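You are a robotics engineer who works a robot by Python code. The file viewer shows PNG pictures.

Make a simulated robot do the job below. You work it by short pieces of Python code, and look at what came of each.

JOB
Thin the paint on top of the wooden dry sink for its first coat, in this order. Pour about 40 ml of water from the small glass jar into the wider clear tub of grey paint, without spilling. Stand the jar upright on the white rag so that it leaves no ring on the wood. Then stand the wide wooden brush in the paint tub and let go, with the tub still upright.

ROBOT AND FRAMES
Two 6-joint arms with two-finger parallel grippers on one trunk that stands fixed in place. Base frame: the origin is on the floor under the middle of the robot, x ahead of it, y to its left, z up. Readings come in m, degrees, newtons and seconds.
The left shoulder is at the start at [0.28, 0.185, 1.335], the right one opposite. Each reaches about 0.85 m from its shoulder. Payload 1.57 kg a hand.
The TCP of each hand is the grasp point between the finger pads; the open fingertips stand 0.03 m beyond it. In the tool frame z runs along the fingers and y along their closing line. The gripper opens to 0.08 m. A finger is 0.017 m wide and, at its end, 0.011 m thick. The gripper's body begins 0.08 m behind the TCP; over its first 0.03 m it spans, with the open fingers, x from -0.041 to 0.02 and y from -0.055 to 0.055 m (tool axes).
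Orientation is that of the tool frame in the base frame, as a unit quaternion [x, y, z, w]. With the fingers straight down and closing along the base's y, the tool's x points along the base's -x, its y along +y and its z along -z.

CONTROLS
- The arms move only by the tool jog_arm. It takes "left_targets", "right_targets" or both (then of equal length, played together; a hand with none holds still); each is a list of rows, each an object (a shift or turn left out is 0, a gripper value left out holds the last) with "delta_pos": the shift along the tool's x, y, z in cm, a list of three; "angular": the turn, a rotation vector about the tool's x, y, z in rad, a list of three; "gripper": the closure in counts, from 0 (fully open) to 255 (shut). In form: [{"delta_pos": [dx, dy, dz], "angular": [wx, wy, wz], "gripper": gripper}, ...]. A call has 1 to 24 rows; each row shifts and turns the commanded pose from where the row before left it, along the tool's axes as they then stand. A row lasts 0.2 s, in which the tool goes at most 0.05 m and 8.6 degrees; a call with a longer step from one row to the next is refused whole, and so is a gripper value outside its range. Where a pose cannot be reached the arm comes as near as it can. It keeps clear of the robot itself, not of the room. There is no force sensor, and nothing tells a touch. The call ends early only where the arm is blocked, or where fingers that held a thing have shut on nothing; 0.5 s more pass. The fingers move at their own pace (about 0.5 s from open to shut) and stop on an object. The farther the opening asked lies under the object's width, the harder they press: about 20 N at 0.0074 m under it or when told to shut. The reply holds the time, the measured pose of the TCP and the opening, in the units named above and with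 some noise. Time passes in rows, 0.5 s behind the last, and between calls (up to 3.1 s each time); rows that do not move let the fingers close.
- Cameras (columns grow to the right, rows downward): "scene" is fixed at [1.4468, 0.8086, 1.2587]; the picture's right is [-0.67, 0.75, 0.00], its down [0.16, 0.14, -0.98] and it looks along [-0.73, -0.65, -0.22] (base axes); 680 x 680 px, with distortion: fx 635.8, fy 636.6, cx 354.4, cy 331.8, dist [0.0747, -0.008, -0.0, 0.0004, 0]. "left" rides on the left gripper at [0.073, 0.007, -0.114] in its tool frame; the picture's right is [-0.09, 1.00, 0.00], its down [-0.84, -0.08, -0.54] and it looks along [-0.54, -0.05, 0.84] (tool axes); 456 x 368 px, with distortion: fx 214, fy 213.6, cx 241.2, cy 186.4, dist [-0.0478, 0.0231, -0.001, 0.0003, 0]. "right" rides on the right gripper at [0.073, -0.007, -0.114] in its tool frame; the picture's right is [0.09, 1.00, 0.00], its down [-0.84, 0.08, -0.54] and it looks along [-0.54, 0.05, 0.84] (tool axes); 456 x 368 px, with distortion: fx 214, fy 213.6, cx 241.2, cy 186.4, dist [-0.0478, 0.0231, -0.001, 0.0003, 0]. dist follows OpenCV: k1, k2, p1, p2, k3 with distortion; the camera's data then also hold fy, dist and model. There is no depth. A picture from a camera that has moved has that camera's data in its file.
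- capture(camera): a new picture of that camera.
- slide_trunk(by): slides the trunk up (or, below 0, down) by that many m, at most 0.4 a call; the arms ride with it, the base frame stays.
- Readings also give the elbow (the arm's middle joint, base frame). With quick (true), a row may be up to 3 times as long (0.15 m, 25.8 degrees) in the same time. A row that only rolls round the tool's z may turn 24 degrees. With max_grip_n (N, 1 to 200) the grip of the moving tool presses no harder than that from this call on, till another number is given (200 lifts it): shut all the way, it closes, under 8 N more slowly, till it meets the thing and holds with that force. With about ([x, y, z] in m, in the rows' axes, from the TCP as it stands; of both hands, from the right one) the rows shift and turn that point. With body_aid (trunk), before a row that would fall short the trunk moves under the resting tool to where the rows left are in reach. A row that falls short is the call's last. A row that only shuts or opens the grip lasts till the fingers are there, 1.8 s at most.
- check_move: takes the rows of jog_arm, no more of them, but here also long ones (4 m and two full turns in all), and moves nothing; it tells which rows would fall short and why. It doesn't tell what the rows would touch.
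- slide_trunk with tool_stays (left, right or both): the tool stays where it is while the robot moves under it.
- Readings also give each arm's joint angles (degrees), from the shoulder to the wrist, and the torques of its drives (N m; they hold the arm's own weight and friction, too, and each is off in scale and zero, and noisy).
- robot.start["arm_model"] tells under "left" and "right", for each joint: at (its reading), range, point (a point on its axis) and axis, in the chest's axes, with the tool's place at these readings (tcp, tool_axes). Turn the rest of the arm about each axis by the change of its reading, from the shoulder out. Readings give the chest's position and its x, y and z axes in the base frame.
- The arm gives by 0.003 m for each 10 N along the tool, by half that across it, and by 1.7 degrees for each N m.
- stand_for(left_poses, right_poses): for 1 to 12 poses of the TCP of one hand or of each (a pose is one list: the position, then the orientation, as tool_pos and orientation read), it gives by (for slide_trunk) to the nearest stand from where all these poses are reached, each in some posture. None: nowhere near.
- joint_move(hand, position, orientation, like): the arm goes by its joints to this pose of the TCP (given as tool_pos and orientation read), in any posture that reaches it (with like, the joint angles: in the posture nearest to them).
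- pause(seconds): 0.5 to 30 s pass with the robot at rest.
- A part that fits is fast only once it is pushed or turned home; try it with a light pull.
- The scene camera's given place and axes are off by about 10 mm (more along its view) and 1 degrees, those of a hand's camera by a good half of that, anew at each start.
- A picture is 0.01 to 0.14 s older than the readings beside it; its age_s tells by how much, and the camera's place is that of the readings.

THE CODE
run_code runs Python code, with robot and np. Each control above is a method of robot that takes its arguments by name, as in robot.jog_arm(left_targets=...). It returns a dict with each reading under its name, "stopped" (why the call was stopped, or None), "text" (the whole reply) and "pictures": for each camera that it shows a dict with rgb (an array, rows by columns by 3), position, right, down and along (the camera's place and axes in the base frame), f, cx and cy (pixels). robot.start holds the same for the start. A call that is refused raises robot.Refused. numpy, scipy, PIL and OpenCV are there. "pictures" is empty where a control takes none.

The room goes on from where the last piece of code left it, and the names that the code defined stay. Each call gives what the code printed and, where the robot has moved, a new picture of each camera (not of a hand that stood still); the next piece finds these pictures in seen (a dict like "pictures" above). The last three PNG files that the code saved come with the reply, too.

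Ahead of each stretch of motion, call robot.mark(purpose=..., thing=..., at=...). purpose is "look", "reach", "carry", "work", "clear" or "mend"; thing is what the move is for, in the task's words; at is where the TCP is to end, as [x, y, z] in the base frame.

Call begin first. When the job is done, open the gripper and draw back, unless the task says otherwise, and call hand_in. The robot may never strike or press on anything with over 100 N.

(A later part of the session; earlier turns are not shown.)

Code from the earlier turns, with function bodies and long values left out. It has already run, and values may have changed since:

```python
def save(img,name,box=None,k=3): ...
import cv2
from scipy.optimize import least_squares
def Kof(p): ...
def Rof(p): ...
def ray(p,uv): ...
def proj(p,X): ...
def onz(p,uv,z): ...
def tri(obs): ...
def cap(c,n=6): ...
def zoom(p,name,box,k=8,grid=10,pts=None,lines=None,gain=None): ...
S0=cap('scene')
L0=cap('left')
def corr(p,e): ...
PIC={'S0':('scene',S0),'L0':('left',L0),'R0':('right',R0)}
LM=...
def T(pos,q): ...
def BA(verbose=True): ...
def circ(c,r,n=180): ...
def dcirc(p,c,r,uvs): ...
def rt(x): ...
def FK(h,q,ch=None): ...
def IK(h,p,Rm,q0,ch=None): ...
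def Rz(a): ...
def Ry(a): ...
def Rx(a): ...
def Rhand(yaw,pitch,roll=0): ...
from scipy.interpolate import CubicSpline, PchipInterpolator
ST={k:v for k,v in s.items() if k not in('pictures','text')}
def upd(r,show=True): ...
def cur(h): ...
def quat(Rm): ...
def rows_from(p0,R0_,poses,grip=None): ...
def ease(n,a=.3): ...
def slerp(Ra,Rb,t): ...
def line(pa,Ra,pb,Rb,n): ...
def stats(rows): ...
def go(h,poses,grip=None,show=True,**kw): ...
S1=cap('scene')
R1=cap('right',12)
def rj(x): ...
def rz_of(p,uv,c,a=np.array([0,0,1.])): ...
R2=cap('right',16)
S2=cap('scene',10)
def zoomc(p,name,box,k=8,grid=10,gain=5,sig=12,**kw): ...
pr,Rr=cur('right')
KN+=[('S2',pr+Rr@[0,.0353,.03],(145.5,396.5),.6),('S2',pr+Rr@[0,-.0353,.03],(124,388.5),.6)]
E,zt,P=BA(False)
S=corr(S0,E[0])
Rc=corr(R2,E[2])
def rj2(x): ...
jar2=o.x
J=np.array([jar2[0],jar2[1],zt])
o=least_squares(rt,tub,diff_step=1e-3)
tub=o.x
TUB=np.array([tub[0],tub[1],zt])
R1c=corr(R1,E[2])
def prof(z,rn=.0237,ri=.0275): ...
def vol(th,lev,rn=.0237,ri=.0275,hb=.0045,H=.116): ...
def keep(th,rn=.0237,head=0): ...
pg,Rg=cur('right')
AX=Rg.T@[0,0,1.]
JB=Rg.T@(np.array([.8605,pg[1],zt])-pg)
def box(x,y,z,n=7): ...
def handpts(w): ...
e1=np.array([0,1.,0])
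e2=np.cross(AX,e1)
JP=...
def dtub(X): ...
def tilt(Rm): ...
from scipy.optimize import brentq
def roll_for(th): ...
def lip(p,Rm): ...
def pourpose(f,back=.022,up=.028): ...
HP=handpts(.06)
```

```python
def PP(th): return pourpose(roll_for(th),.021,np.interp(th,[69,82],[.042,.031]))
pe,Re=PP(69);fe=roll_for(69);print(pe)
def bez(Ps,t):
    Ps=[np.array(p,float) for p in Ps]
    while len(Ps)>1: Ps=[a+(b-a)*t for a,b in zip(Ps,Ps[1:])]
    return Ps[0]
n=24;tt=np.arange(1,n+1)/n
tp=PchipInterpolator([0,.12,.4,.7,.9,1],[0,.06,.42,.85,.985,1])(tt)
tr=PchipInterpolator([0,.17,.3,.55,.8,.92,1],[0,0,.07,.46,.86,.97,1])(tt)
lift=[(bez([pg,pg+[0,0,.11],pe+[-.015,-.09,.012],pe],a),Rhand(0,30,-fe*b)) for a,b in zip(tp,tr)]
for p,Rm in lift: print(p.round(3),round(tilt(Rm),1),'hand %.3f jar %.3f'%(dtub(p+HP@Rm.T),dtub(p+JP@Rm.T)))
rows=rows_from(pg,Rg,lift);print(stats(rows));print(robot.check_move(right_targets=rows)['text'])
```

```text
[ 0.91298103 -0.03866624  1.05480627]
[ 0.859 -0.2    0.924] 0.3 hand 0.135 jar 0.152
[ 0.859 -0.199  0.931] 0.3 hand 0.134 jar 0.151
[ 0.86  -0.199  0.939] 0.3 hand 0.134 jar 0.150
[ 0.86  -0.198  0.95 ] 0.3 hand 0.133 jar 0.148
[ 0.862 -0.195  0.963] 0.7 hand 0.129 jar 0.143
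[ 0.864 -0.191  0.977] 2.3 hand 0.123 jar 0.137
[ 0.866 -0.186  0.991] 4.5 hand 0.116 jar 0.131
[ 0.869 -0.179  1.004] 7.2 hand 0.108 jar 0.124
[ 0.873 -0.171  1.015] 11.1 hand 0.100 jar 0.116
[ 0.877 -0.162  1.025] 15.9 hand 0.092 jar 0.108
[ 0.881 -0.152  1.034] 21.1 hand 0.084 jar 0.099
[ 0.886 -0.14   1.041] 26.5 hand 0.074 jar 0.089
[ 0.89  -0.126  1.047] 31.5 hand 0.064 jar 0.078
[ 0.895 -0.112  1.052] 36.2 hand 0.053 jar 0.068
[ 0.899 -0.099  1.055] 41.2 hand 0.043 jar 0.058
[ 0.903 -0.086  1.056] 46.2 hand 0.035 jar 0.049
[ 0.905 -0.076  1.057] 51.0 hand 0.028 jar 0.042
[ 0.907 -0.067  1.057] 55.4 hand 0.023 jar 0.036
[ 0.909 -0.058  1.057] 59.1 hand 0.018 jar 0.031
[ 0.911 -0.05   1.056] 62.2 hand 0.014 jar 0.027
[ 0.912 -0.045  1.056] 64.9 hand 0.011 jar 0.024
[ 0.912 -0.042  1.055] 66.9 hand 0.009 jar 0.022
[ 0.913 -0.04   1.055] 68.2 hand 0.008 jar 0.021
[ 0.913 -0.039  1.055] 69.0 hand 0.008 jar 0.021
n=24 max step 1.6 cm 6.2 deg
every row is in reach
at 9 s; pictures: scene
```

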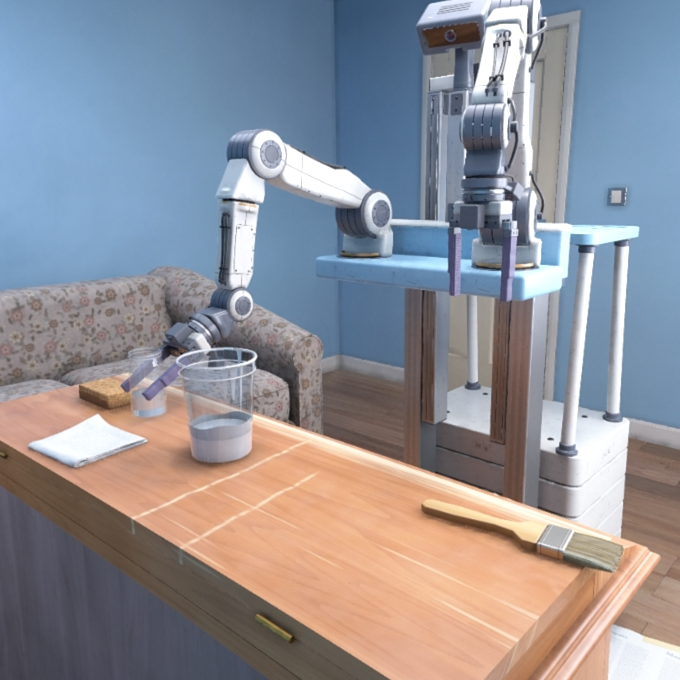

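```python
robot.mark(purpose='carry',thing='small glass jar, to the paint tub',at=pe.tolist())
r=go('right',lift)
R3=cap('right',8);S3=cap('scene',8);L3=cap('left',4)
def jarlines(p,Rm):
    t=np.linspace(0,6.29,60)
    return [p+(JB+AX*z+r*(np.outer(np.cos(t),e1)+np.outer(np.sin(t),e2)))@Rm.T for z,r in[(0,.03),(.116,.026)]]
def tublines(): return [circ(TUB+[0,0,tub[2]],tub[3])]
Sx=corr(S3,E[0]);Rx_=corr(R3,E[2]);Lx=corr(L3,E[1]);ls=jarlines(*cur('right'))+tublines()
zoom(Sx,'a.png',(120,270,290,470),6,lines=[proj(Sx,l) for l in ls])
zoom(Rx_,'b.png',(120,40,456,330),4,grid=20,lines=[proj(Rx_,l) for l in ls])
print(tilt(cur('right')[1]),lip(*cur('right'))[0]-TUB)
```

```text
clock: 13.8
left_tool_pos: [0.5551, 0.2897, 1.1106]
left_orientation: [0.0, 1.0, -0.001, -0.001]
left_width: 0.0801
left_joint angles: [20.8, 5.2, 0.0, 130.5, 0.0, 44.3, -20.9]
left_joint torques: [0.1, -8.87, 0.0, -5.85, 0.02, 0.05, 0.0]
left_elbow: [0.3423, 0.2054, 1.5187]
right_tool_pos: [0.9113, -0.0386, 1.0542]
right_orientation: [-0.57, 0.653, -0.326, 0.378]
right_width: 0.0595
right_joint angles: [-18.4, 48.2, 0.0, 97.7, 34.1, -28.7, -103.1]
right_joint torques: [-0.31, -23.19, -0.79, -7.19, -0.11, -1.54, -0.03]
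right_elbow: [0.536, -0.101, 1.3845]
right joints allow a turn about the tool's z of: [270.0, -70.0]
trunk travel left (down, up): [-0.79, 0.2]
chest position: [0.2801, 0.0002, 1.1955]
chest axes: [[1.0, 0.0, -0.0002], [0.0, 1.0, 0.0], [0.0002, 0.0, 1.0]]
69.00772846119567 [ 0.00643629 -0.01929844  0.1913829 ]
at 14 s; pictures: scene, right, a.png, b.png
```

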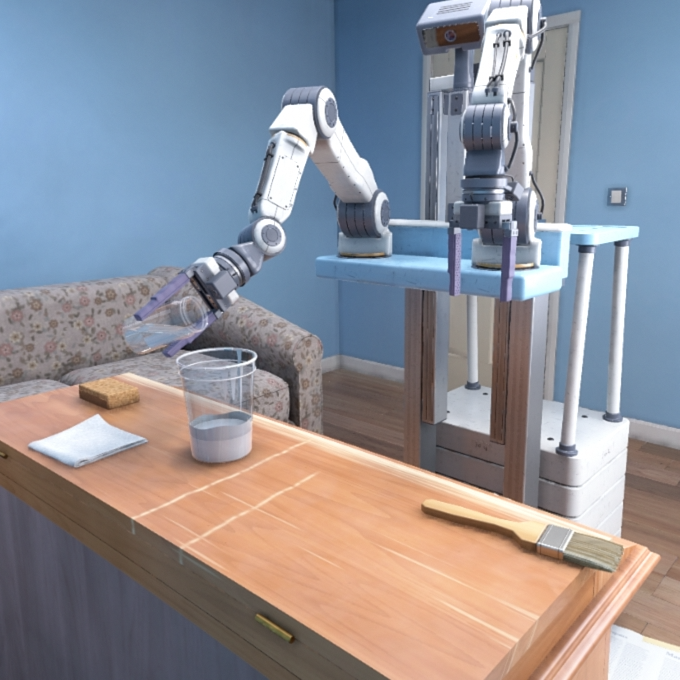

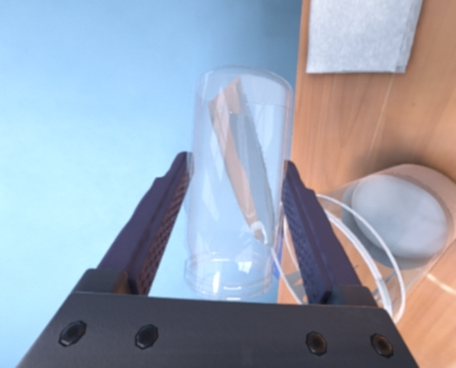

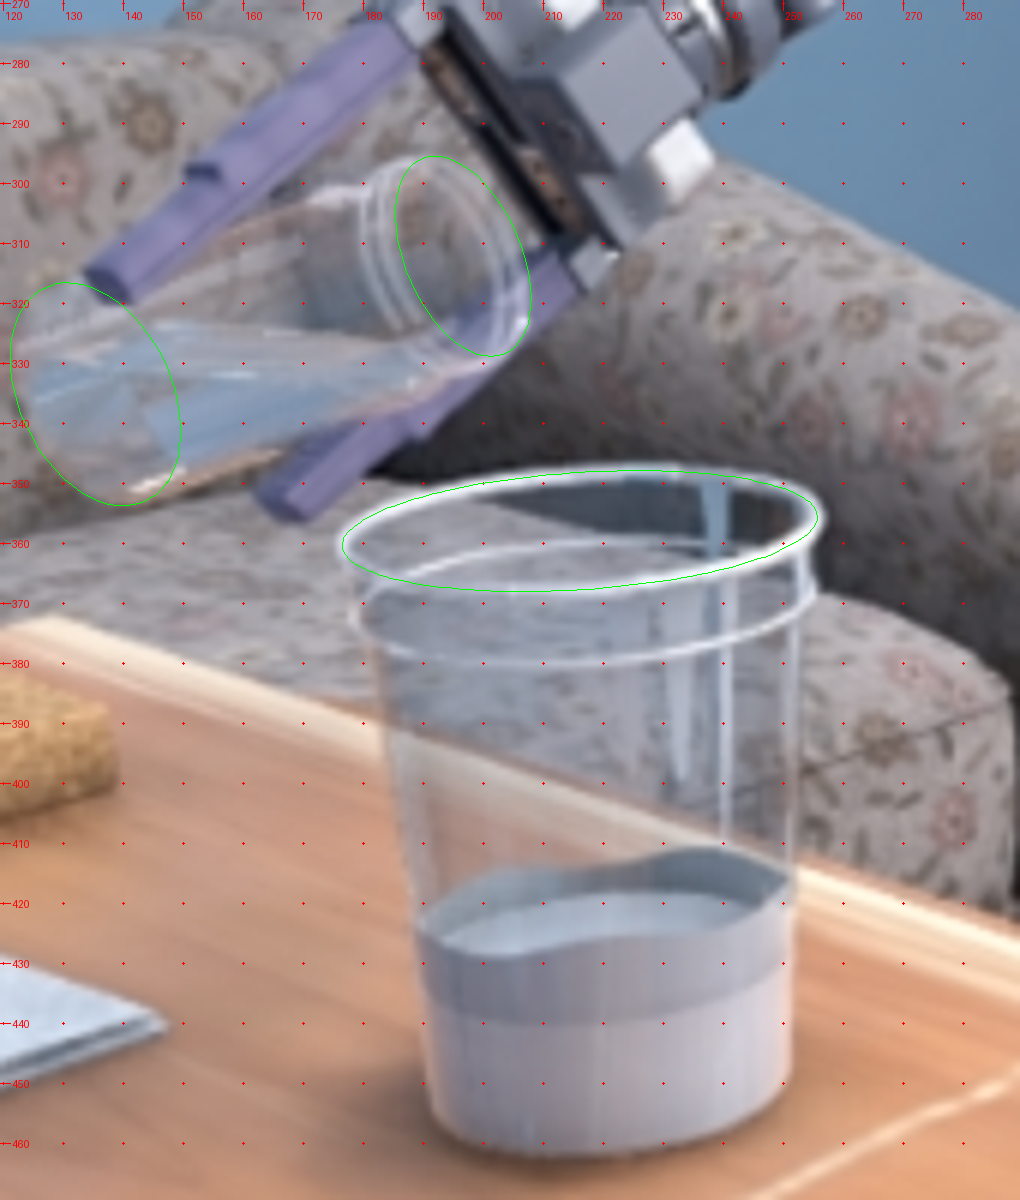

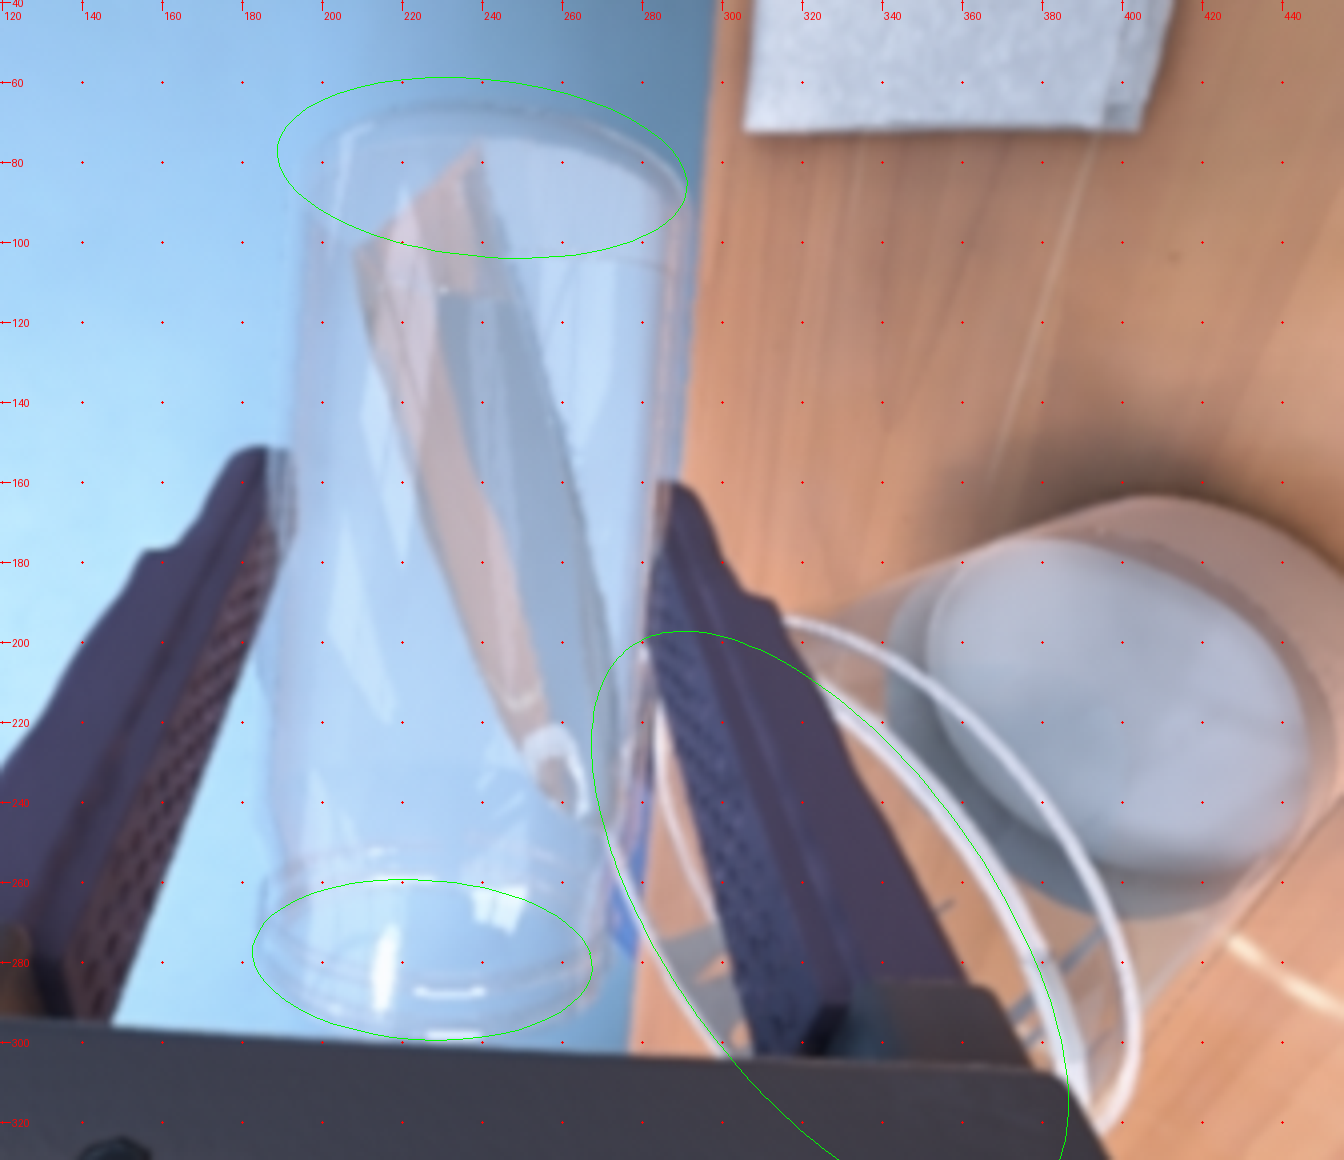

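```python
from scipy.ndimage import map_coordinates,gaussian_filter1d
def levelprof(Sp,side):
    Sx=corr(Sp,E[0]);g=np.asarray(Sp['rgb'],float).mean(2)
    v=Sx['position'][:2]-TUB[:2];a0=np.arctan2(v[1],v[0])+(0 if side=='front' else np.pi)
    hs=np.arange(.026,.052,.0001);out=[]
    for h in hs:
        r=.0465+(h-.036)*.065;a=a0+(np.linspace(0,.7,30) if side=='front' else np.linspace(-.6,-.1,30))
        uv=proj(Sx,np.c_[TUB[0]+r*np.cos(a),TUB[1]+r*np.sin(a),np.full(30,zt+h)])
        out.append(map_coordinates(g,[uv[:,1],uv[:,0]],order=1).mean())
    return hs,np.array(out)
def level(Sp):
    o=[]
    for side in('front','back'):
        hs,pf=levelprof(Sp,side);d=-gaussian_filter1d(pf,6,order=1);i=d.argmax();w=np.clip(d-.4*d[i],0,None)*(abs(hs-hs[i])<.003);o.append((w@hs)/w.sum())
    return np.array(o)
print([level(x).round(5) for x in(S0,S1,S2,S3)]);LV0=level(S3)
def poured(Sp): return ((level(Sp)-LV0)*np.pi*.0467**2*1e6).round(1)
def waterline(p,Rm,V):
    th=tilt(Rm);lev=brentq(lambda l:vol(th,l)-V,-.03,.12);a=Rm@AX;b=p+Rm@JB;pts=[]
    u=a*[1,1,0];u/=np.linalg.norm(u);d=u*a[2]-np.array([0,0,1])*np.hypot(a[0],a[1]);w=np.cross(a,d)
    z=np.linspace(.0045,.116,200);c=(z*a[2]-lev)/-d[2];r=prof(z);m=abs(c)<r;z,c,r=z[m],c[m],r[m];s_=np.sqrt(r*r-c*c)
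    A=b+np.outer(z,a)+np.outer(c,d);return np.vstack([A+np.outer(s_,w),(A-np.outer(s_,w))[::-1],(A+np.outer(s_,w))[:1]])
def look(V=None):
    global Sn,Rn
    Sn=cap('scene',6);Rn=cap('right',6);Sx=corr(Sn,E[0]);Rx_=corr(Rn,E[2]);pv=poured(Sn)
    print('tilt',tilt(cur('right')[1]),'poured',pv,'lip',lip(*cur('right'))[0]-TUB,ST['right_width'])
    zoom(Sx,'a.png',(120,280,290,480),6,grid=20)
    zoom(Rx_,'b.png',(160,50,456,330),4,grid=20,lines=[proj(Rx_,waterline(*cur('right'),V or 88-pv[0]))])
def tilt_to(th,n,hold=0):
    t0=tilt(cur('right')[1]);ps=[PP(t0+(th-t0)*t) for t in ease(n)];ps+=[ps[-1]]*hold
    r=go('right',ps,show=False);print(r['stopped'],r['clock']);return r
robot.mark(purpose='work',thing='pour water from the jar into the paint tub',at=PP(81)[0].tolist())
r=tilt_to(76,8,2)
print(list(r['pictures']))
look()
```

```text
[array([0.0357 , 0.03534]), array([0.0357 , 0.03533]), array([0.0357 , 0.03534]), array([0.03569, 0.03531])]
None 16.4
[]
tilt 75.9947643251745 poured [ 0.1 -0.1] lip [ 0.01159921 -0.01764184  0.18455364] 0.0595
at 17 s; pictures: scene, right, a.png, b.png
```

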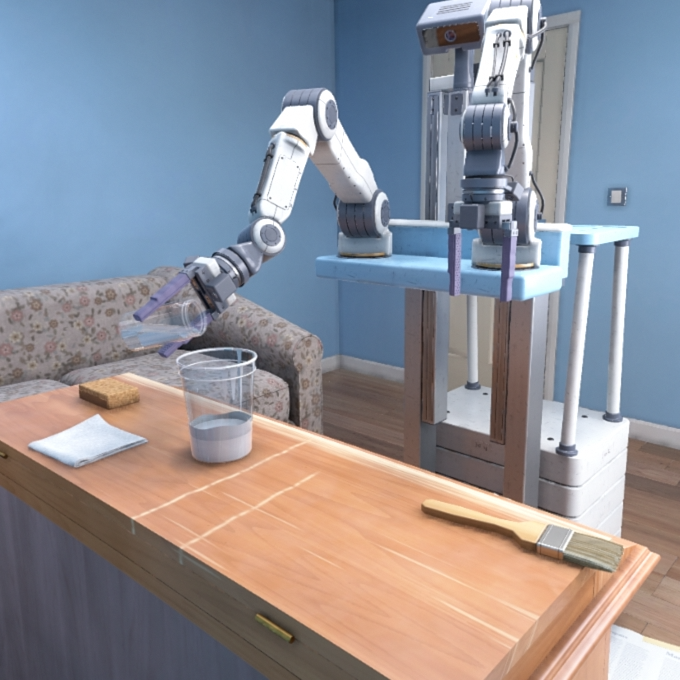

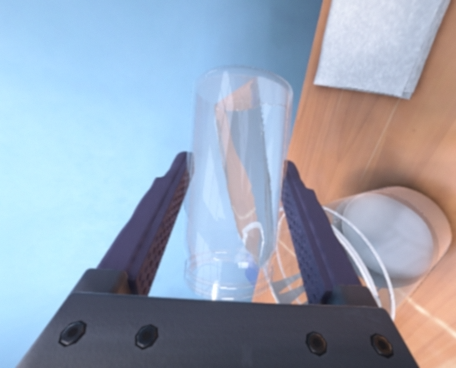

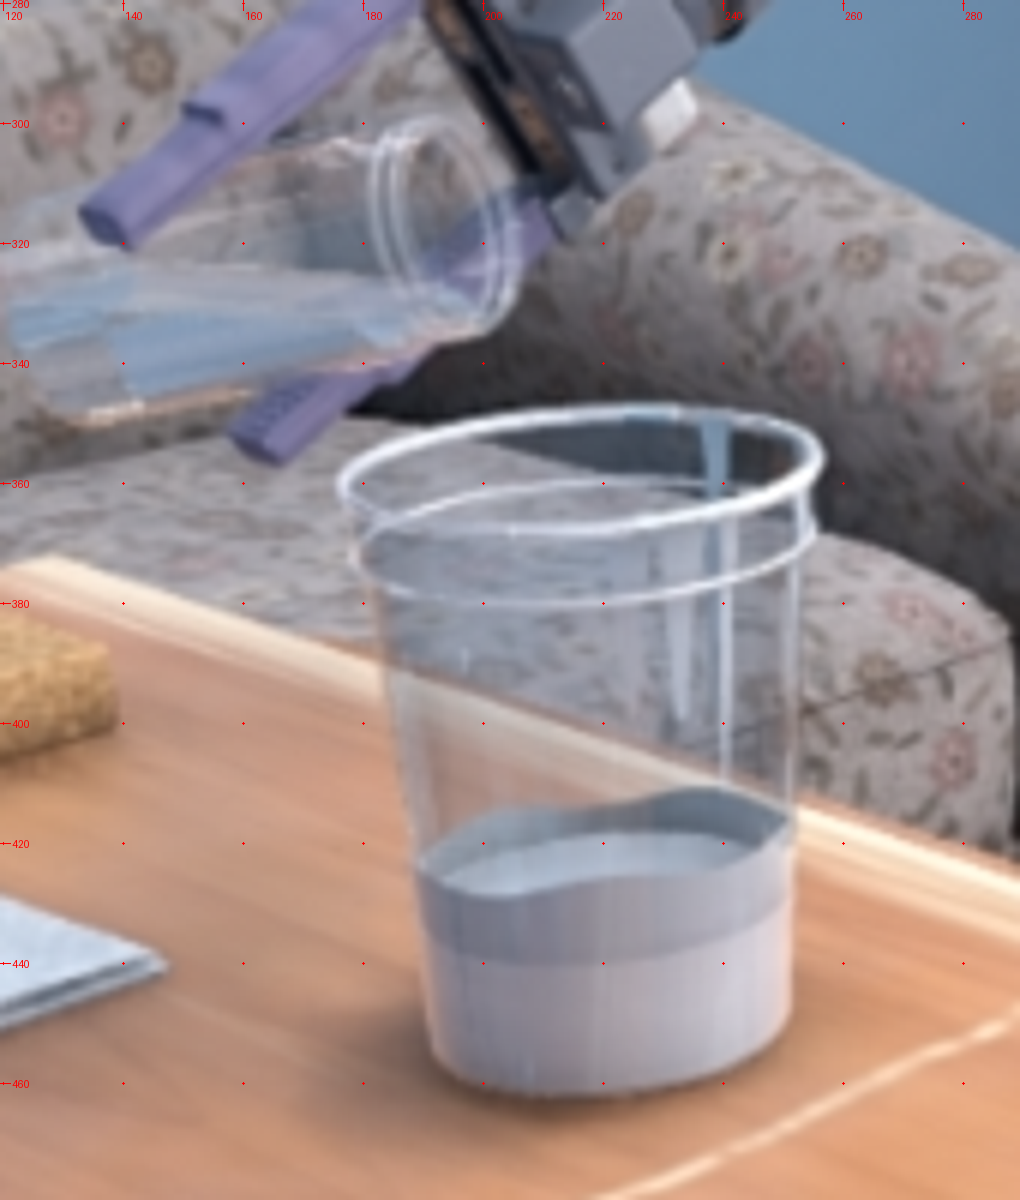

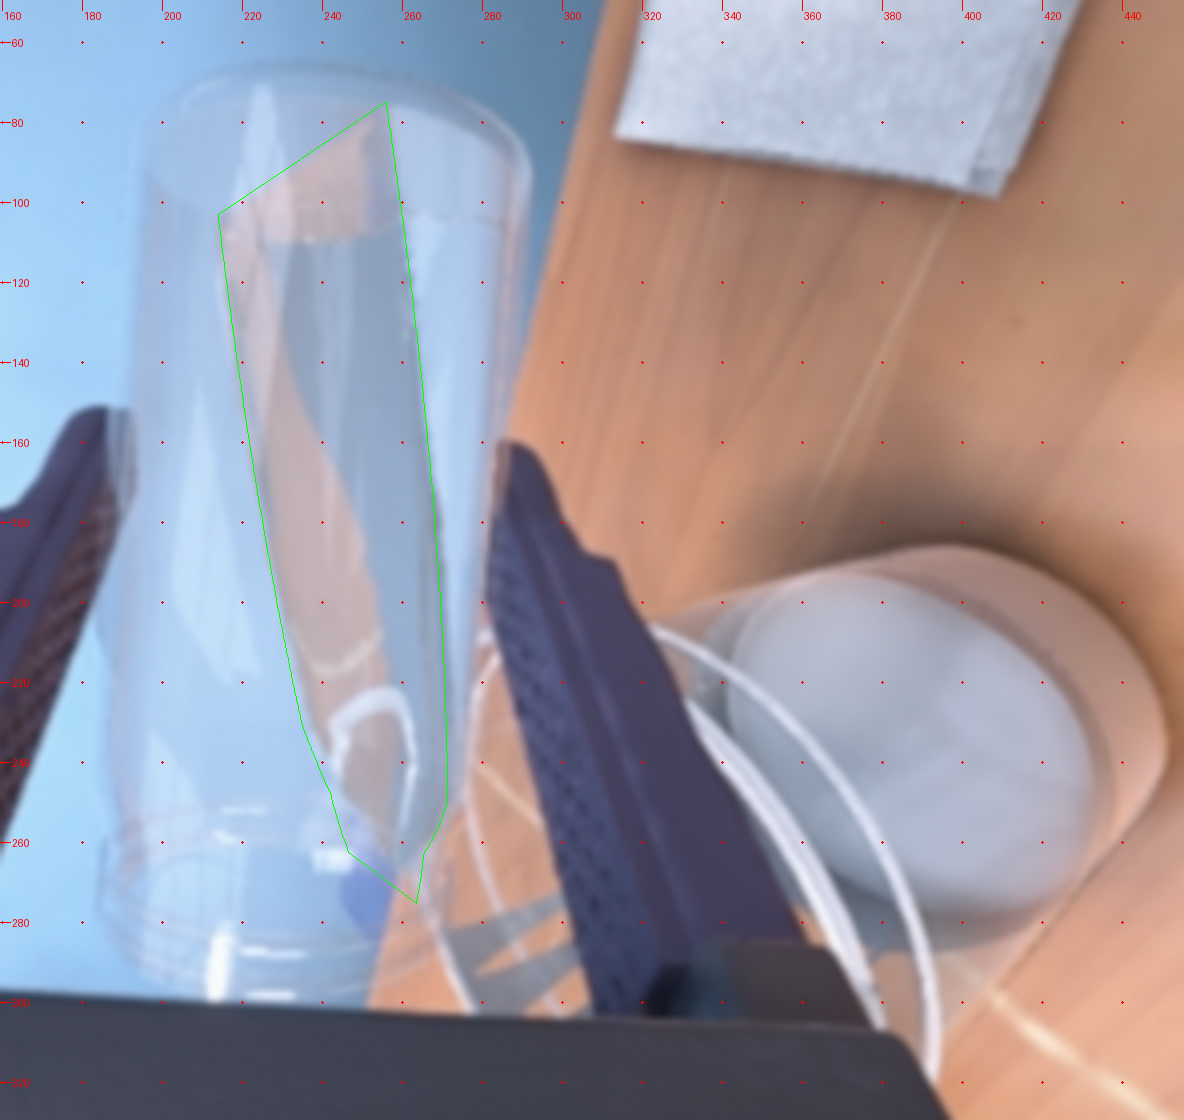

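```python
print(poured(cap('scene',4)))
def PP(th): return pourpose(roll_for(th),np.interp(th,[76,80],[.021,.017]),np.interp(th,[69,82],[.042,.032]))
p,Rm=PP(80);print(dtub(p+HP@Rm.T))
r=tilt_to(80,6,3)
look()
```

```text
[ 0.  -0.1]
0.01040094996099375
None 18.6
tilt 80.01755193473439 poured [13.  16.2] lip [ 0.0073397  -0.01438514  0.18379901] 0.0595
at 25 s; pictures: scene, right, a.png, b.png
```

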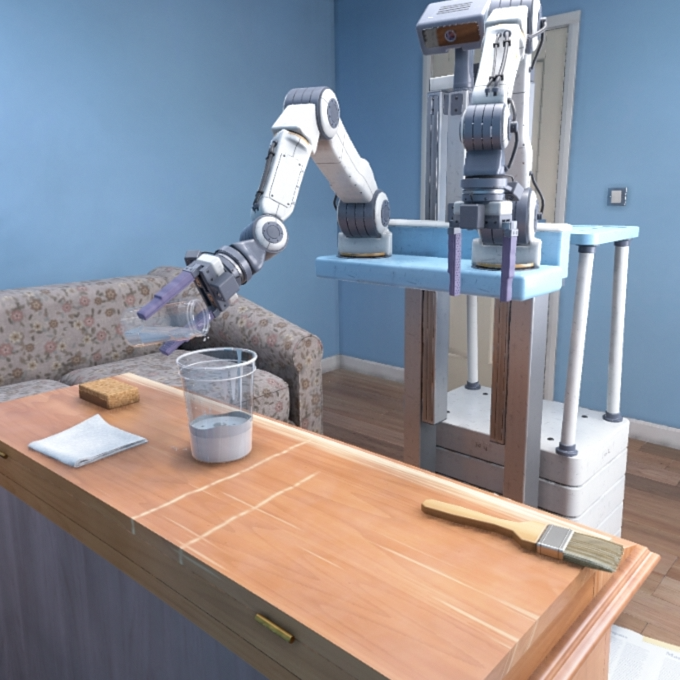

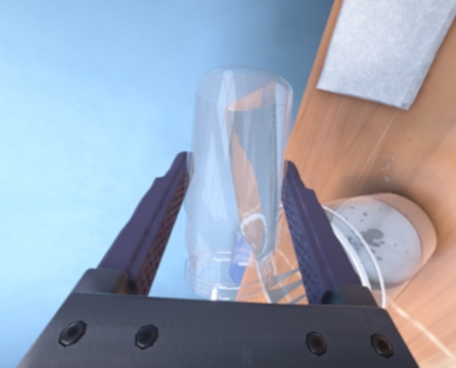

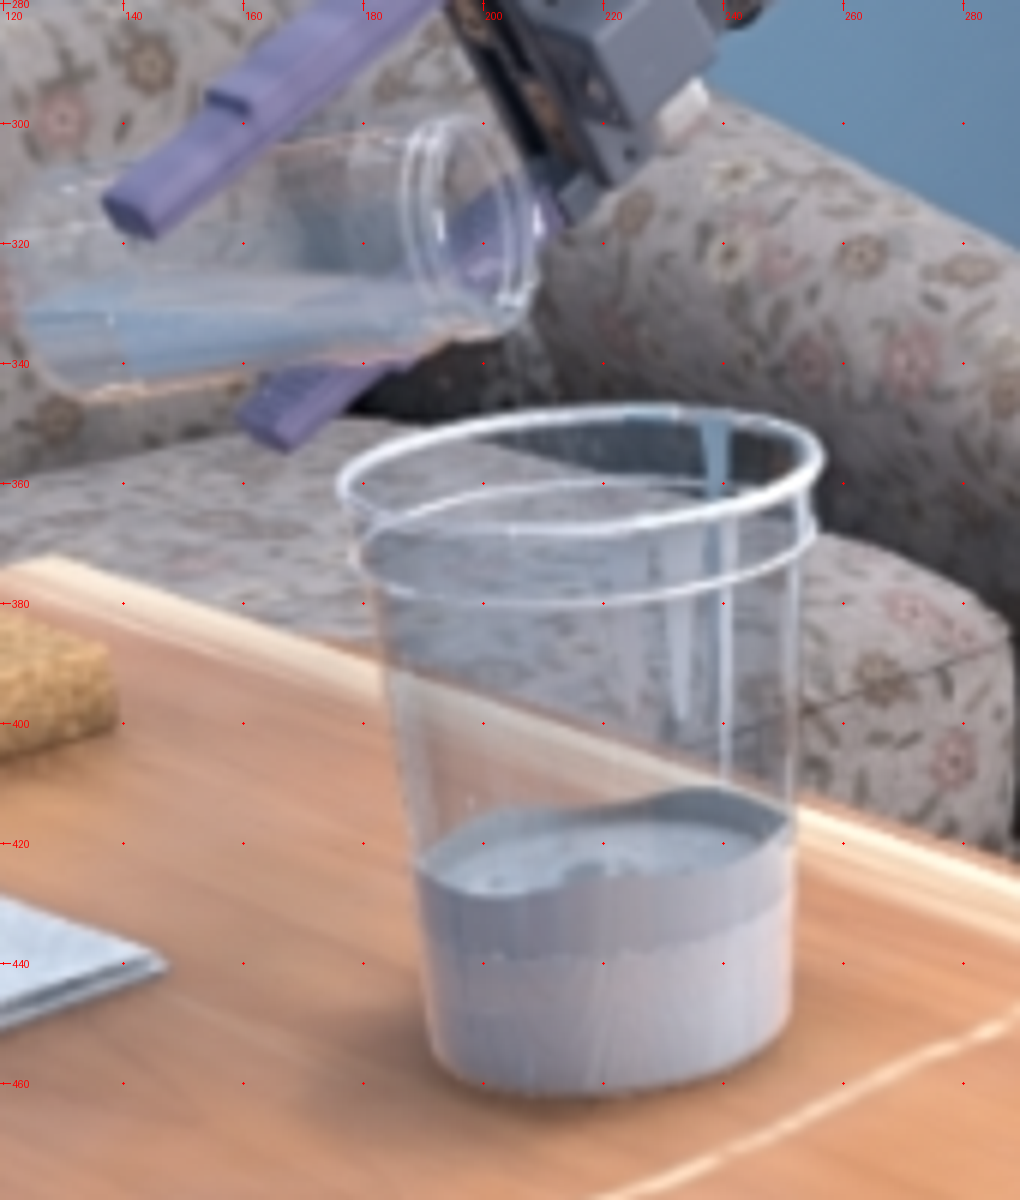

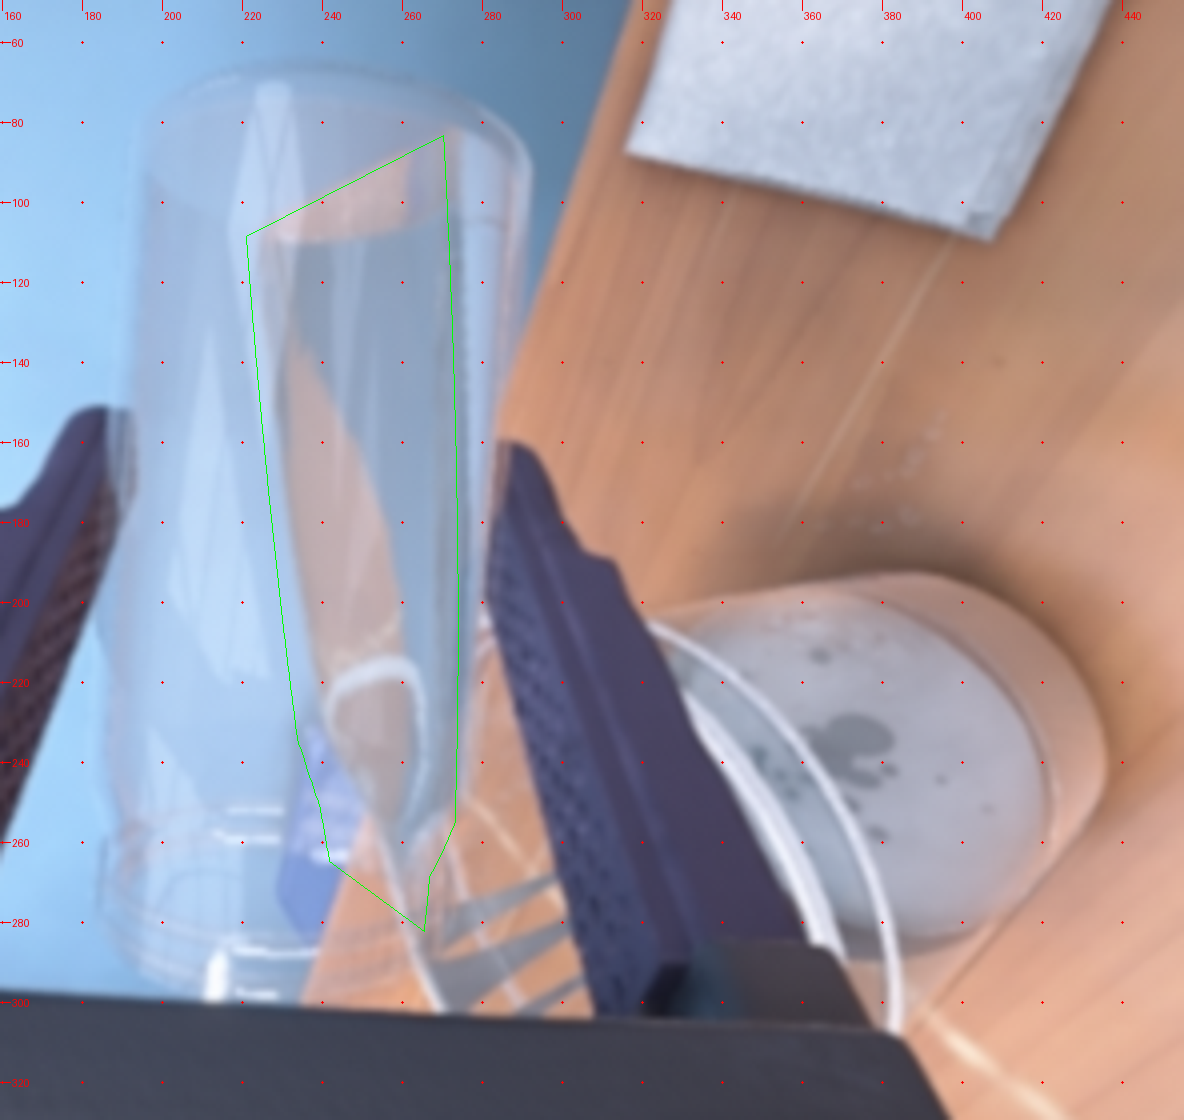

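```python
print(poured(seen['scene']))
Sn=cap('scene',2);Rn=cap('right',2);print(poured(Sn))
Rx_=corr(Rn,E[2])
zoom(Sn,'a.png',(120,300,290,500),6,grid=20)
zoom(Rx_,'b.png',(200,60,300,300),5,grid=20,lines=[proj(Rx_,waterline(*cur('right'),V)) for V in(60,)])
zoom(Rx_,'c.png',(310,120,456,300),7,grid=20)
print(onz(Rx_,(387,167),zt)-TUB)
```

```text
[26.2 26.1]
[26.8 27. ]
[ 0.03843932 -0.06264377  0.        ]
at 27 s; pictures: a.png, b.png, c.png
```

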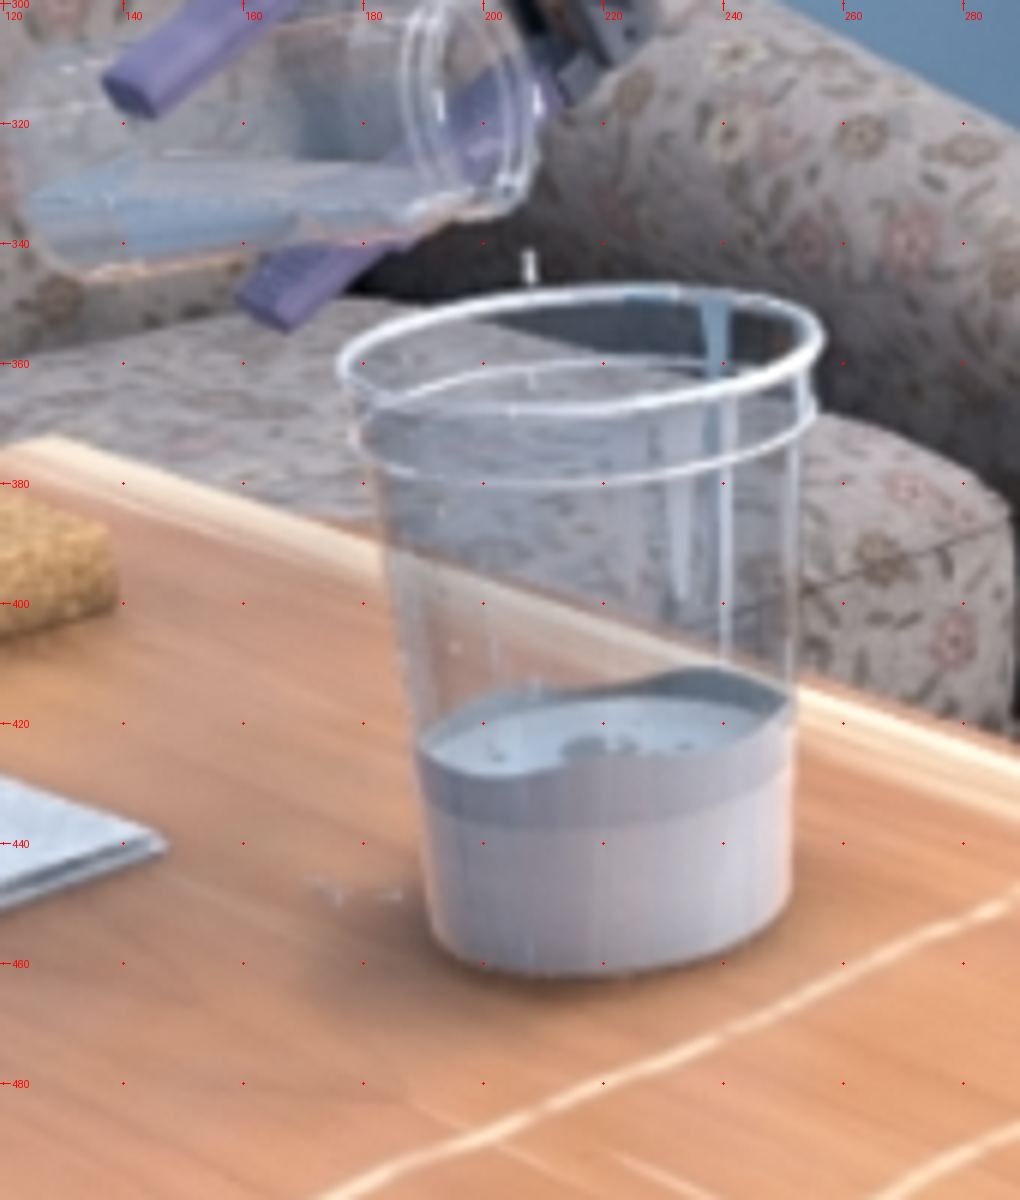

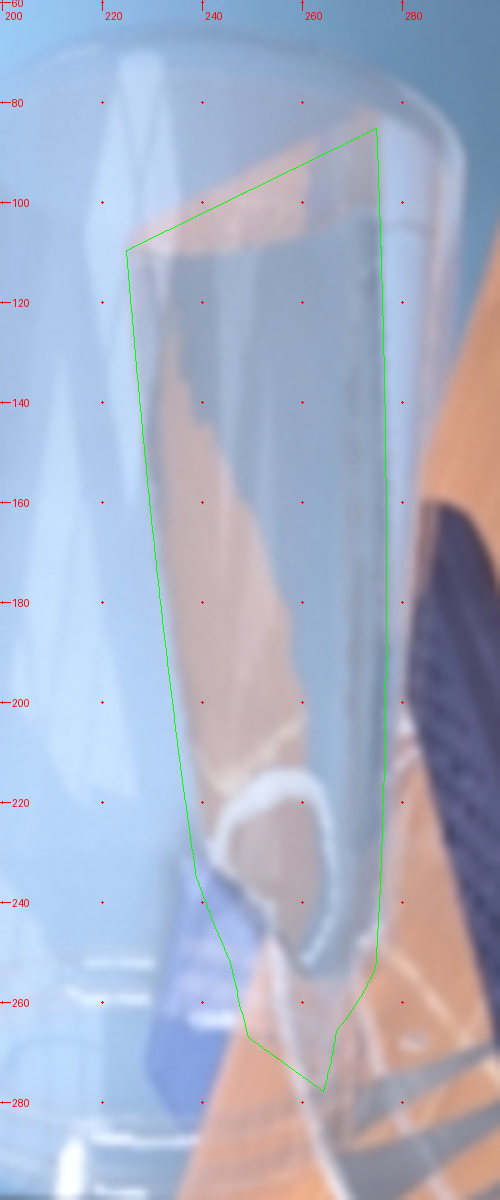

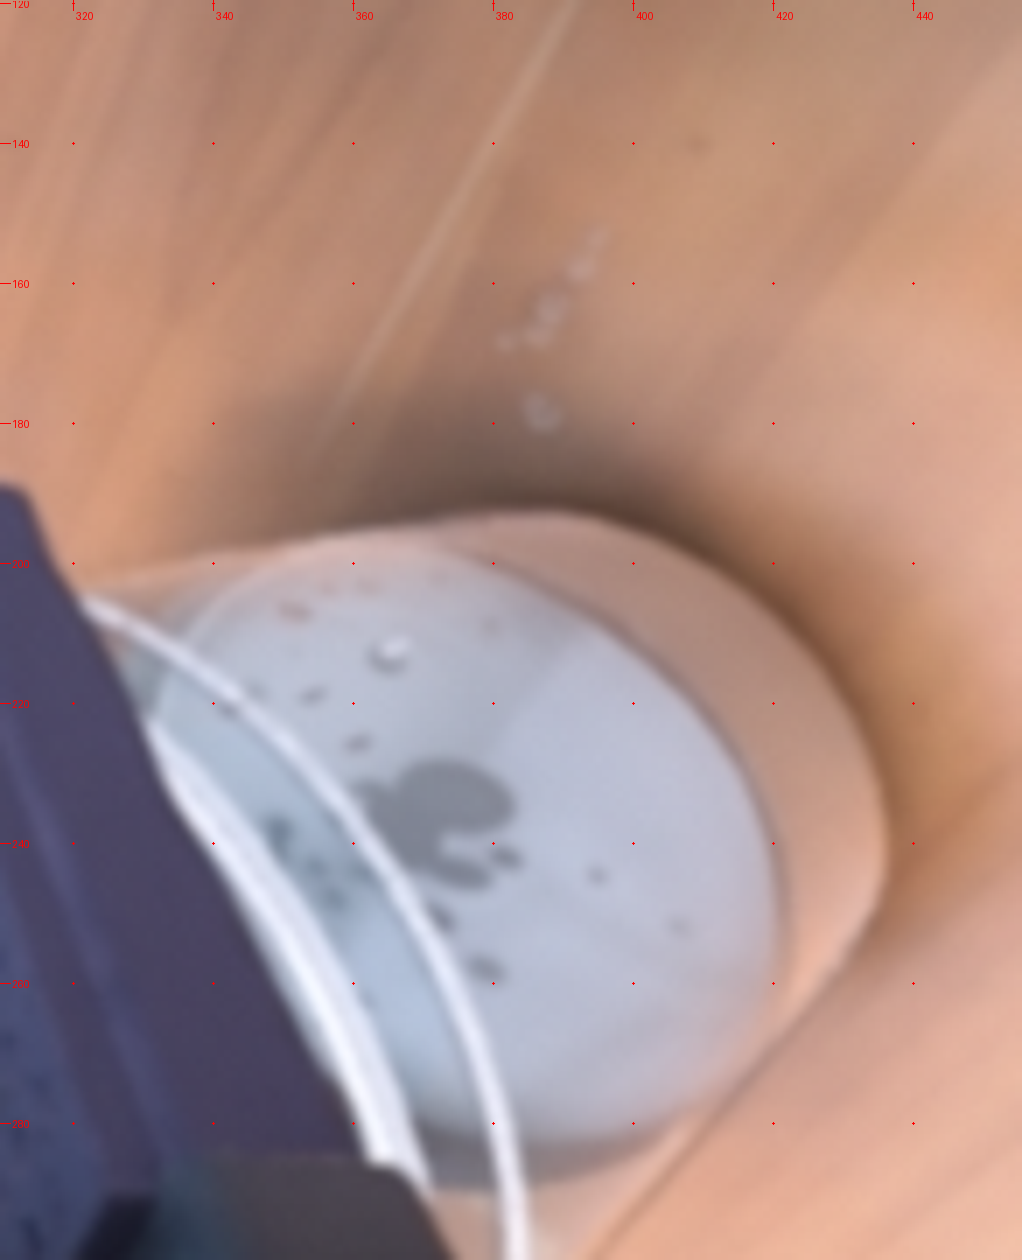

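```python
pa,Ra=cur('right')
pb,Rb=pourpose(roll_for(83.7),.002,.032)
pc,Rc_=pourpose(roll_for(71),.008,.048)
fw=line(pa,Ra,pb,Rb,4)
bk=[(pb+(pc-pb)*t,slerp(Rb,Rc_,t)) for t in(.35,.7,.92,1)]
cl=min(dtub(p+HP@Rm.T) for p,Rm in fw+bk);print('clear',cl,pb,pc)
assert cl>.007
robot.mark(purpose='work',thing='pour water from the jar into the paint tub',at=pc.tolist())
r=go('right',fw,show=False);print(r['clock'],r['stopped'],tilt(cur('right')[1]))
hist=[];frames=[]
for i in range(16):
    im=robot.capture(camera='scene')['pictures']['scene'];frames.append(im);v=poured(im);hist.append(v)
    if v.mean()>=36.8: break
r=go('right',bk,show=False);print(r['clock'],r['stopped'],hist)
Sn=cap('scene',3);Rn=cap('right',2);print(poured(Sn),tilt(cur('right')[1]))
zoom(frames[len(frames)//2],'a.png',(120,300,290,500),5,grid=20)
zoom(Sn,'b.png',(120,300,290,500),5,grid=20)
Rx_=corr(Rn,E[2]);zoom(Rx_,'c.png',(160,50,456,330),4,grid=20,lines=[proj(Rx_,waterline(*cur('right'),48))])
```

```text
clear 0.00174932557451043 [ 0.91122196 -0.01465892  1.06003116] [ 0.90870473 -0.02612122  1.06291803]
Traceback (most recent call last):
  File "code21", line 7, in <module>
    assert cl>.007
           ^^^^^^^
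AssertionError
at 27 s; pictures: none, as the robot has not moved
```

```python
def dtub2(p,Rm,H):
    X=p+H@Rm.T;r=np.linalg.norm(X[:,:2]-TUB[:2],axis=1);z=X[:,2]-zt
    d=np.where(z>.1505,np.hypot(np.maximum(abs(r-.0575)-.002,0),z-.1505),abs(r-np.interp(z,[0,.12,.15],[.045,.054,.0575]))-.002)
    i=d.argmin();return round(d[i],4),H[i].round(3)
for th,back,up in[(80,.017,.034),(83.7,.002,.032),(83.7,.002,.035),(78,.004,.043),(71,.008,.048),(71,.008,.054),(73,.008,.05)]:
    p,Rm=pourpose(roll_for(th),back,up);print(th,back,up,p.round(3),dtub2(p,Rm,HP),dtub(p+HP@Rm.T))
```

```text
80 0.017 0.034 [ 0.917 -0.03   1.058] (np.float64(0.0107), array([-0.008,  0.041,  0.017])) 0.01065003613157558
83.7 0.002 0.032 [ 0.911 -0.015  1.06 ] (np.float64(0.0017), array([-0.008,  0.041,  0.03 ])) 0.00174932557451043
83.7 0.002 0.035 [ 0.911 -0.015  1.063] (np.float64(0.0041), array([-0.008,  0.041,  0.03 ])) 0.004070930878785885
78 0.004 0.043 [ 0.91  -0.02   1.065] (np.float64(0.0064), array([-0.008,  0.041,  0.03 ])) 0.0063520586106117554
71 0.008 0.048 [ 0.909 -0.026  1.063] (np.float64(0.0053), array([-0.008,  0.041,  0.03 ])) 0.00529653671817754
71 0.008 0.054 [ 0.909 -0.026  1.069] (np.float64(0.0113), array([-0.008,  0.041,  0.03 ])) 0.011292012687171582
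73 0.008 0.05 [ 0.91  -0.025  1.067] (np.float64(0.0091), array([-0.008,  0.041,  0.03 ])) 0.009078033453760263
at 27 s; pictures: none, as the robot has not moved
```

```python
pb,Rb=pourpose(roll_for(83.7),.003,.039)
pc,Rc_=pourpose(roll_for(71),.008,.054)
fw=line(pa,Ra,pb,Rb,4)
bk=[(pb+(pc-pb)*t,slerp(Rb,Rc_,t)) for t in(.35,.7,.92,1)]
cl=min(dtub(p+HP@Rm.T) for p,Rm in fw+bk);print('clear',cl,pb,pc)
assert cl>.007
robot.mark(purpose='work',thing='pour water from the jar into the paint tub',at=pc.tolist())
r=go('right',fw,show=False);print(r['clock'],r['stopped'],tilt(cur('right')[1]))
hist=[];frames=[]
try:
    for i in range(16):
        im=robot.capture(camera='scene')['pictures']['scene'];frames.append(im);v=poured(im);hist.append(v)
        if v.mean()>=36.8: break
finally:
    r=go('right',bk,show=False);print(r['clock'],r['stopped'],hist)
Sn=cap('scene',3);Rn=cap('right',2);print(poured(Sn),tilt(cur('right')[1]))
zoom(frames[len(frames)//2],'a.png',(120,300,290,500),5,grid=20)
zoom(Sn,'b.png',(120,300,290,500),5,grid=20)
Rx_=corr(Rn,E[2]);zoom(Rx_,'c.png',(160,50,456,330),4,grid=20,lines=[proj(Rx_,waterline(*cur('right'),48))])
```

```text
clear 0.0076947087865718924 [ 0.91174354 -0.01551212  1.06703116] [ 0.90870473 -0.02612122  1.06891803]
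28.5 None 83.53697064352959
30.5 None [array([38.5, 43.2])]
[44.5 46.1] 71.09259718410132
at 31 s; pictures: scene, right, a.png, b.png, c.png
```

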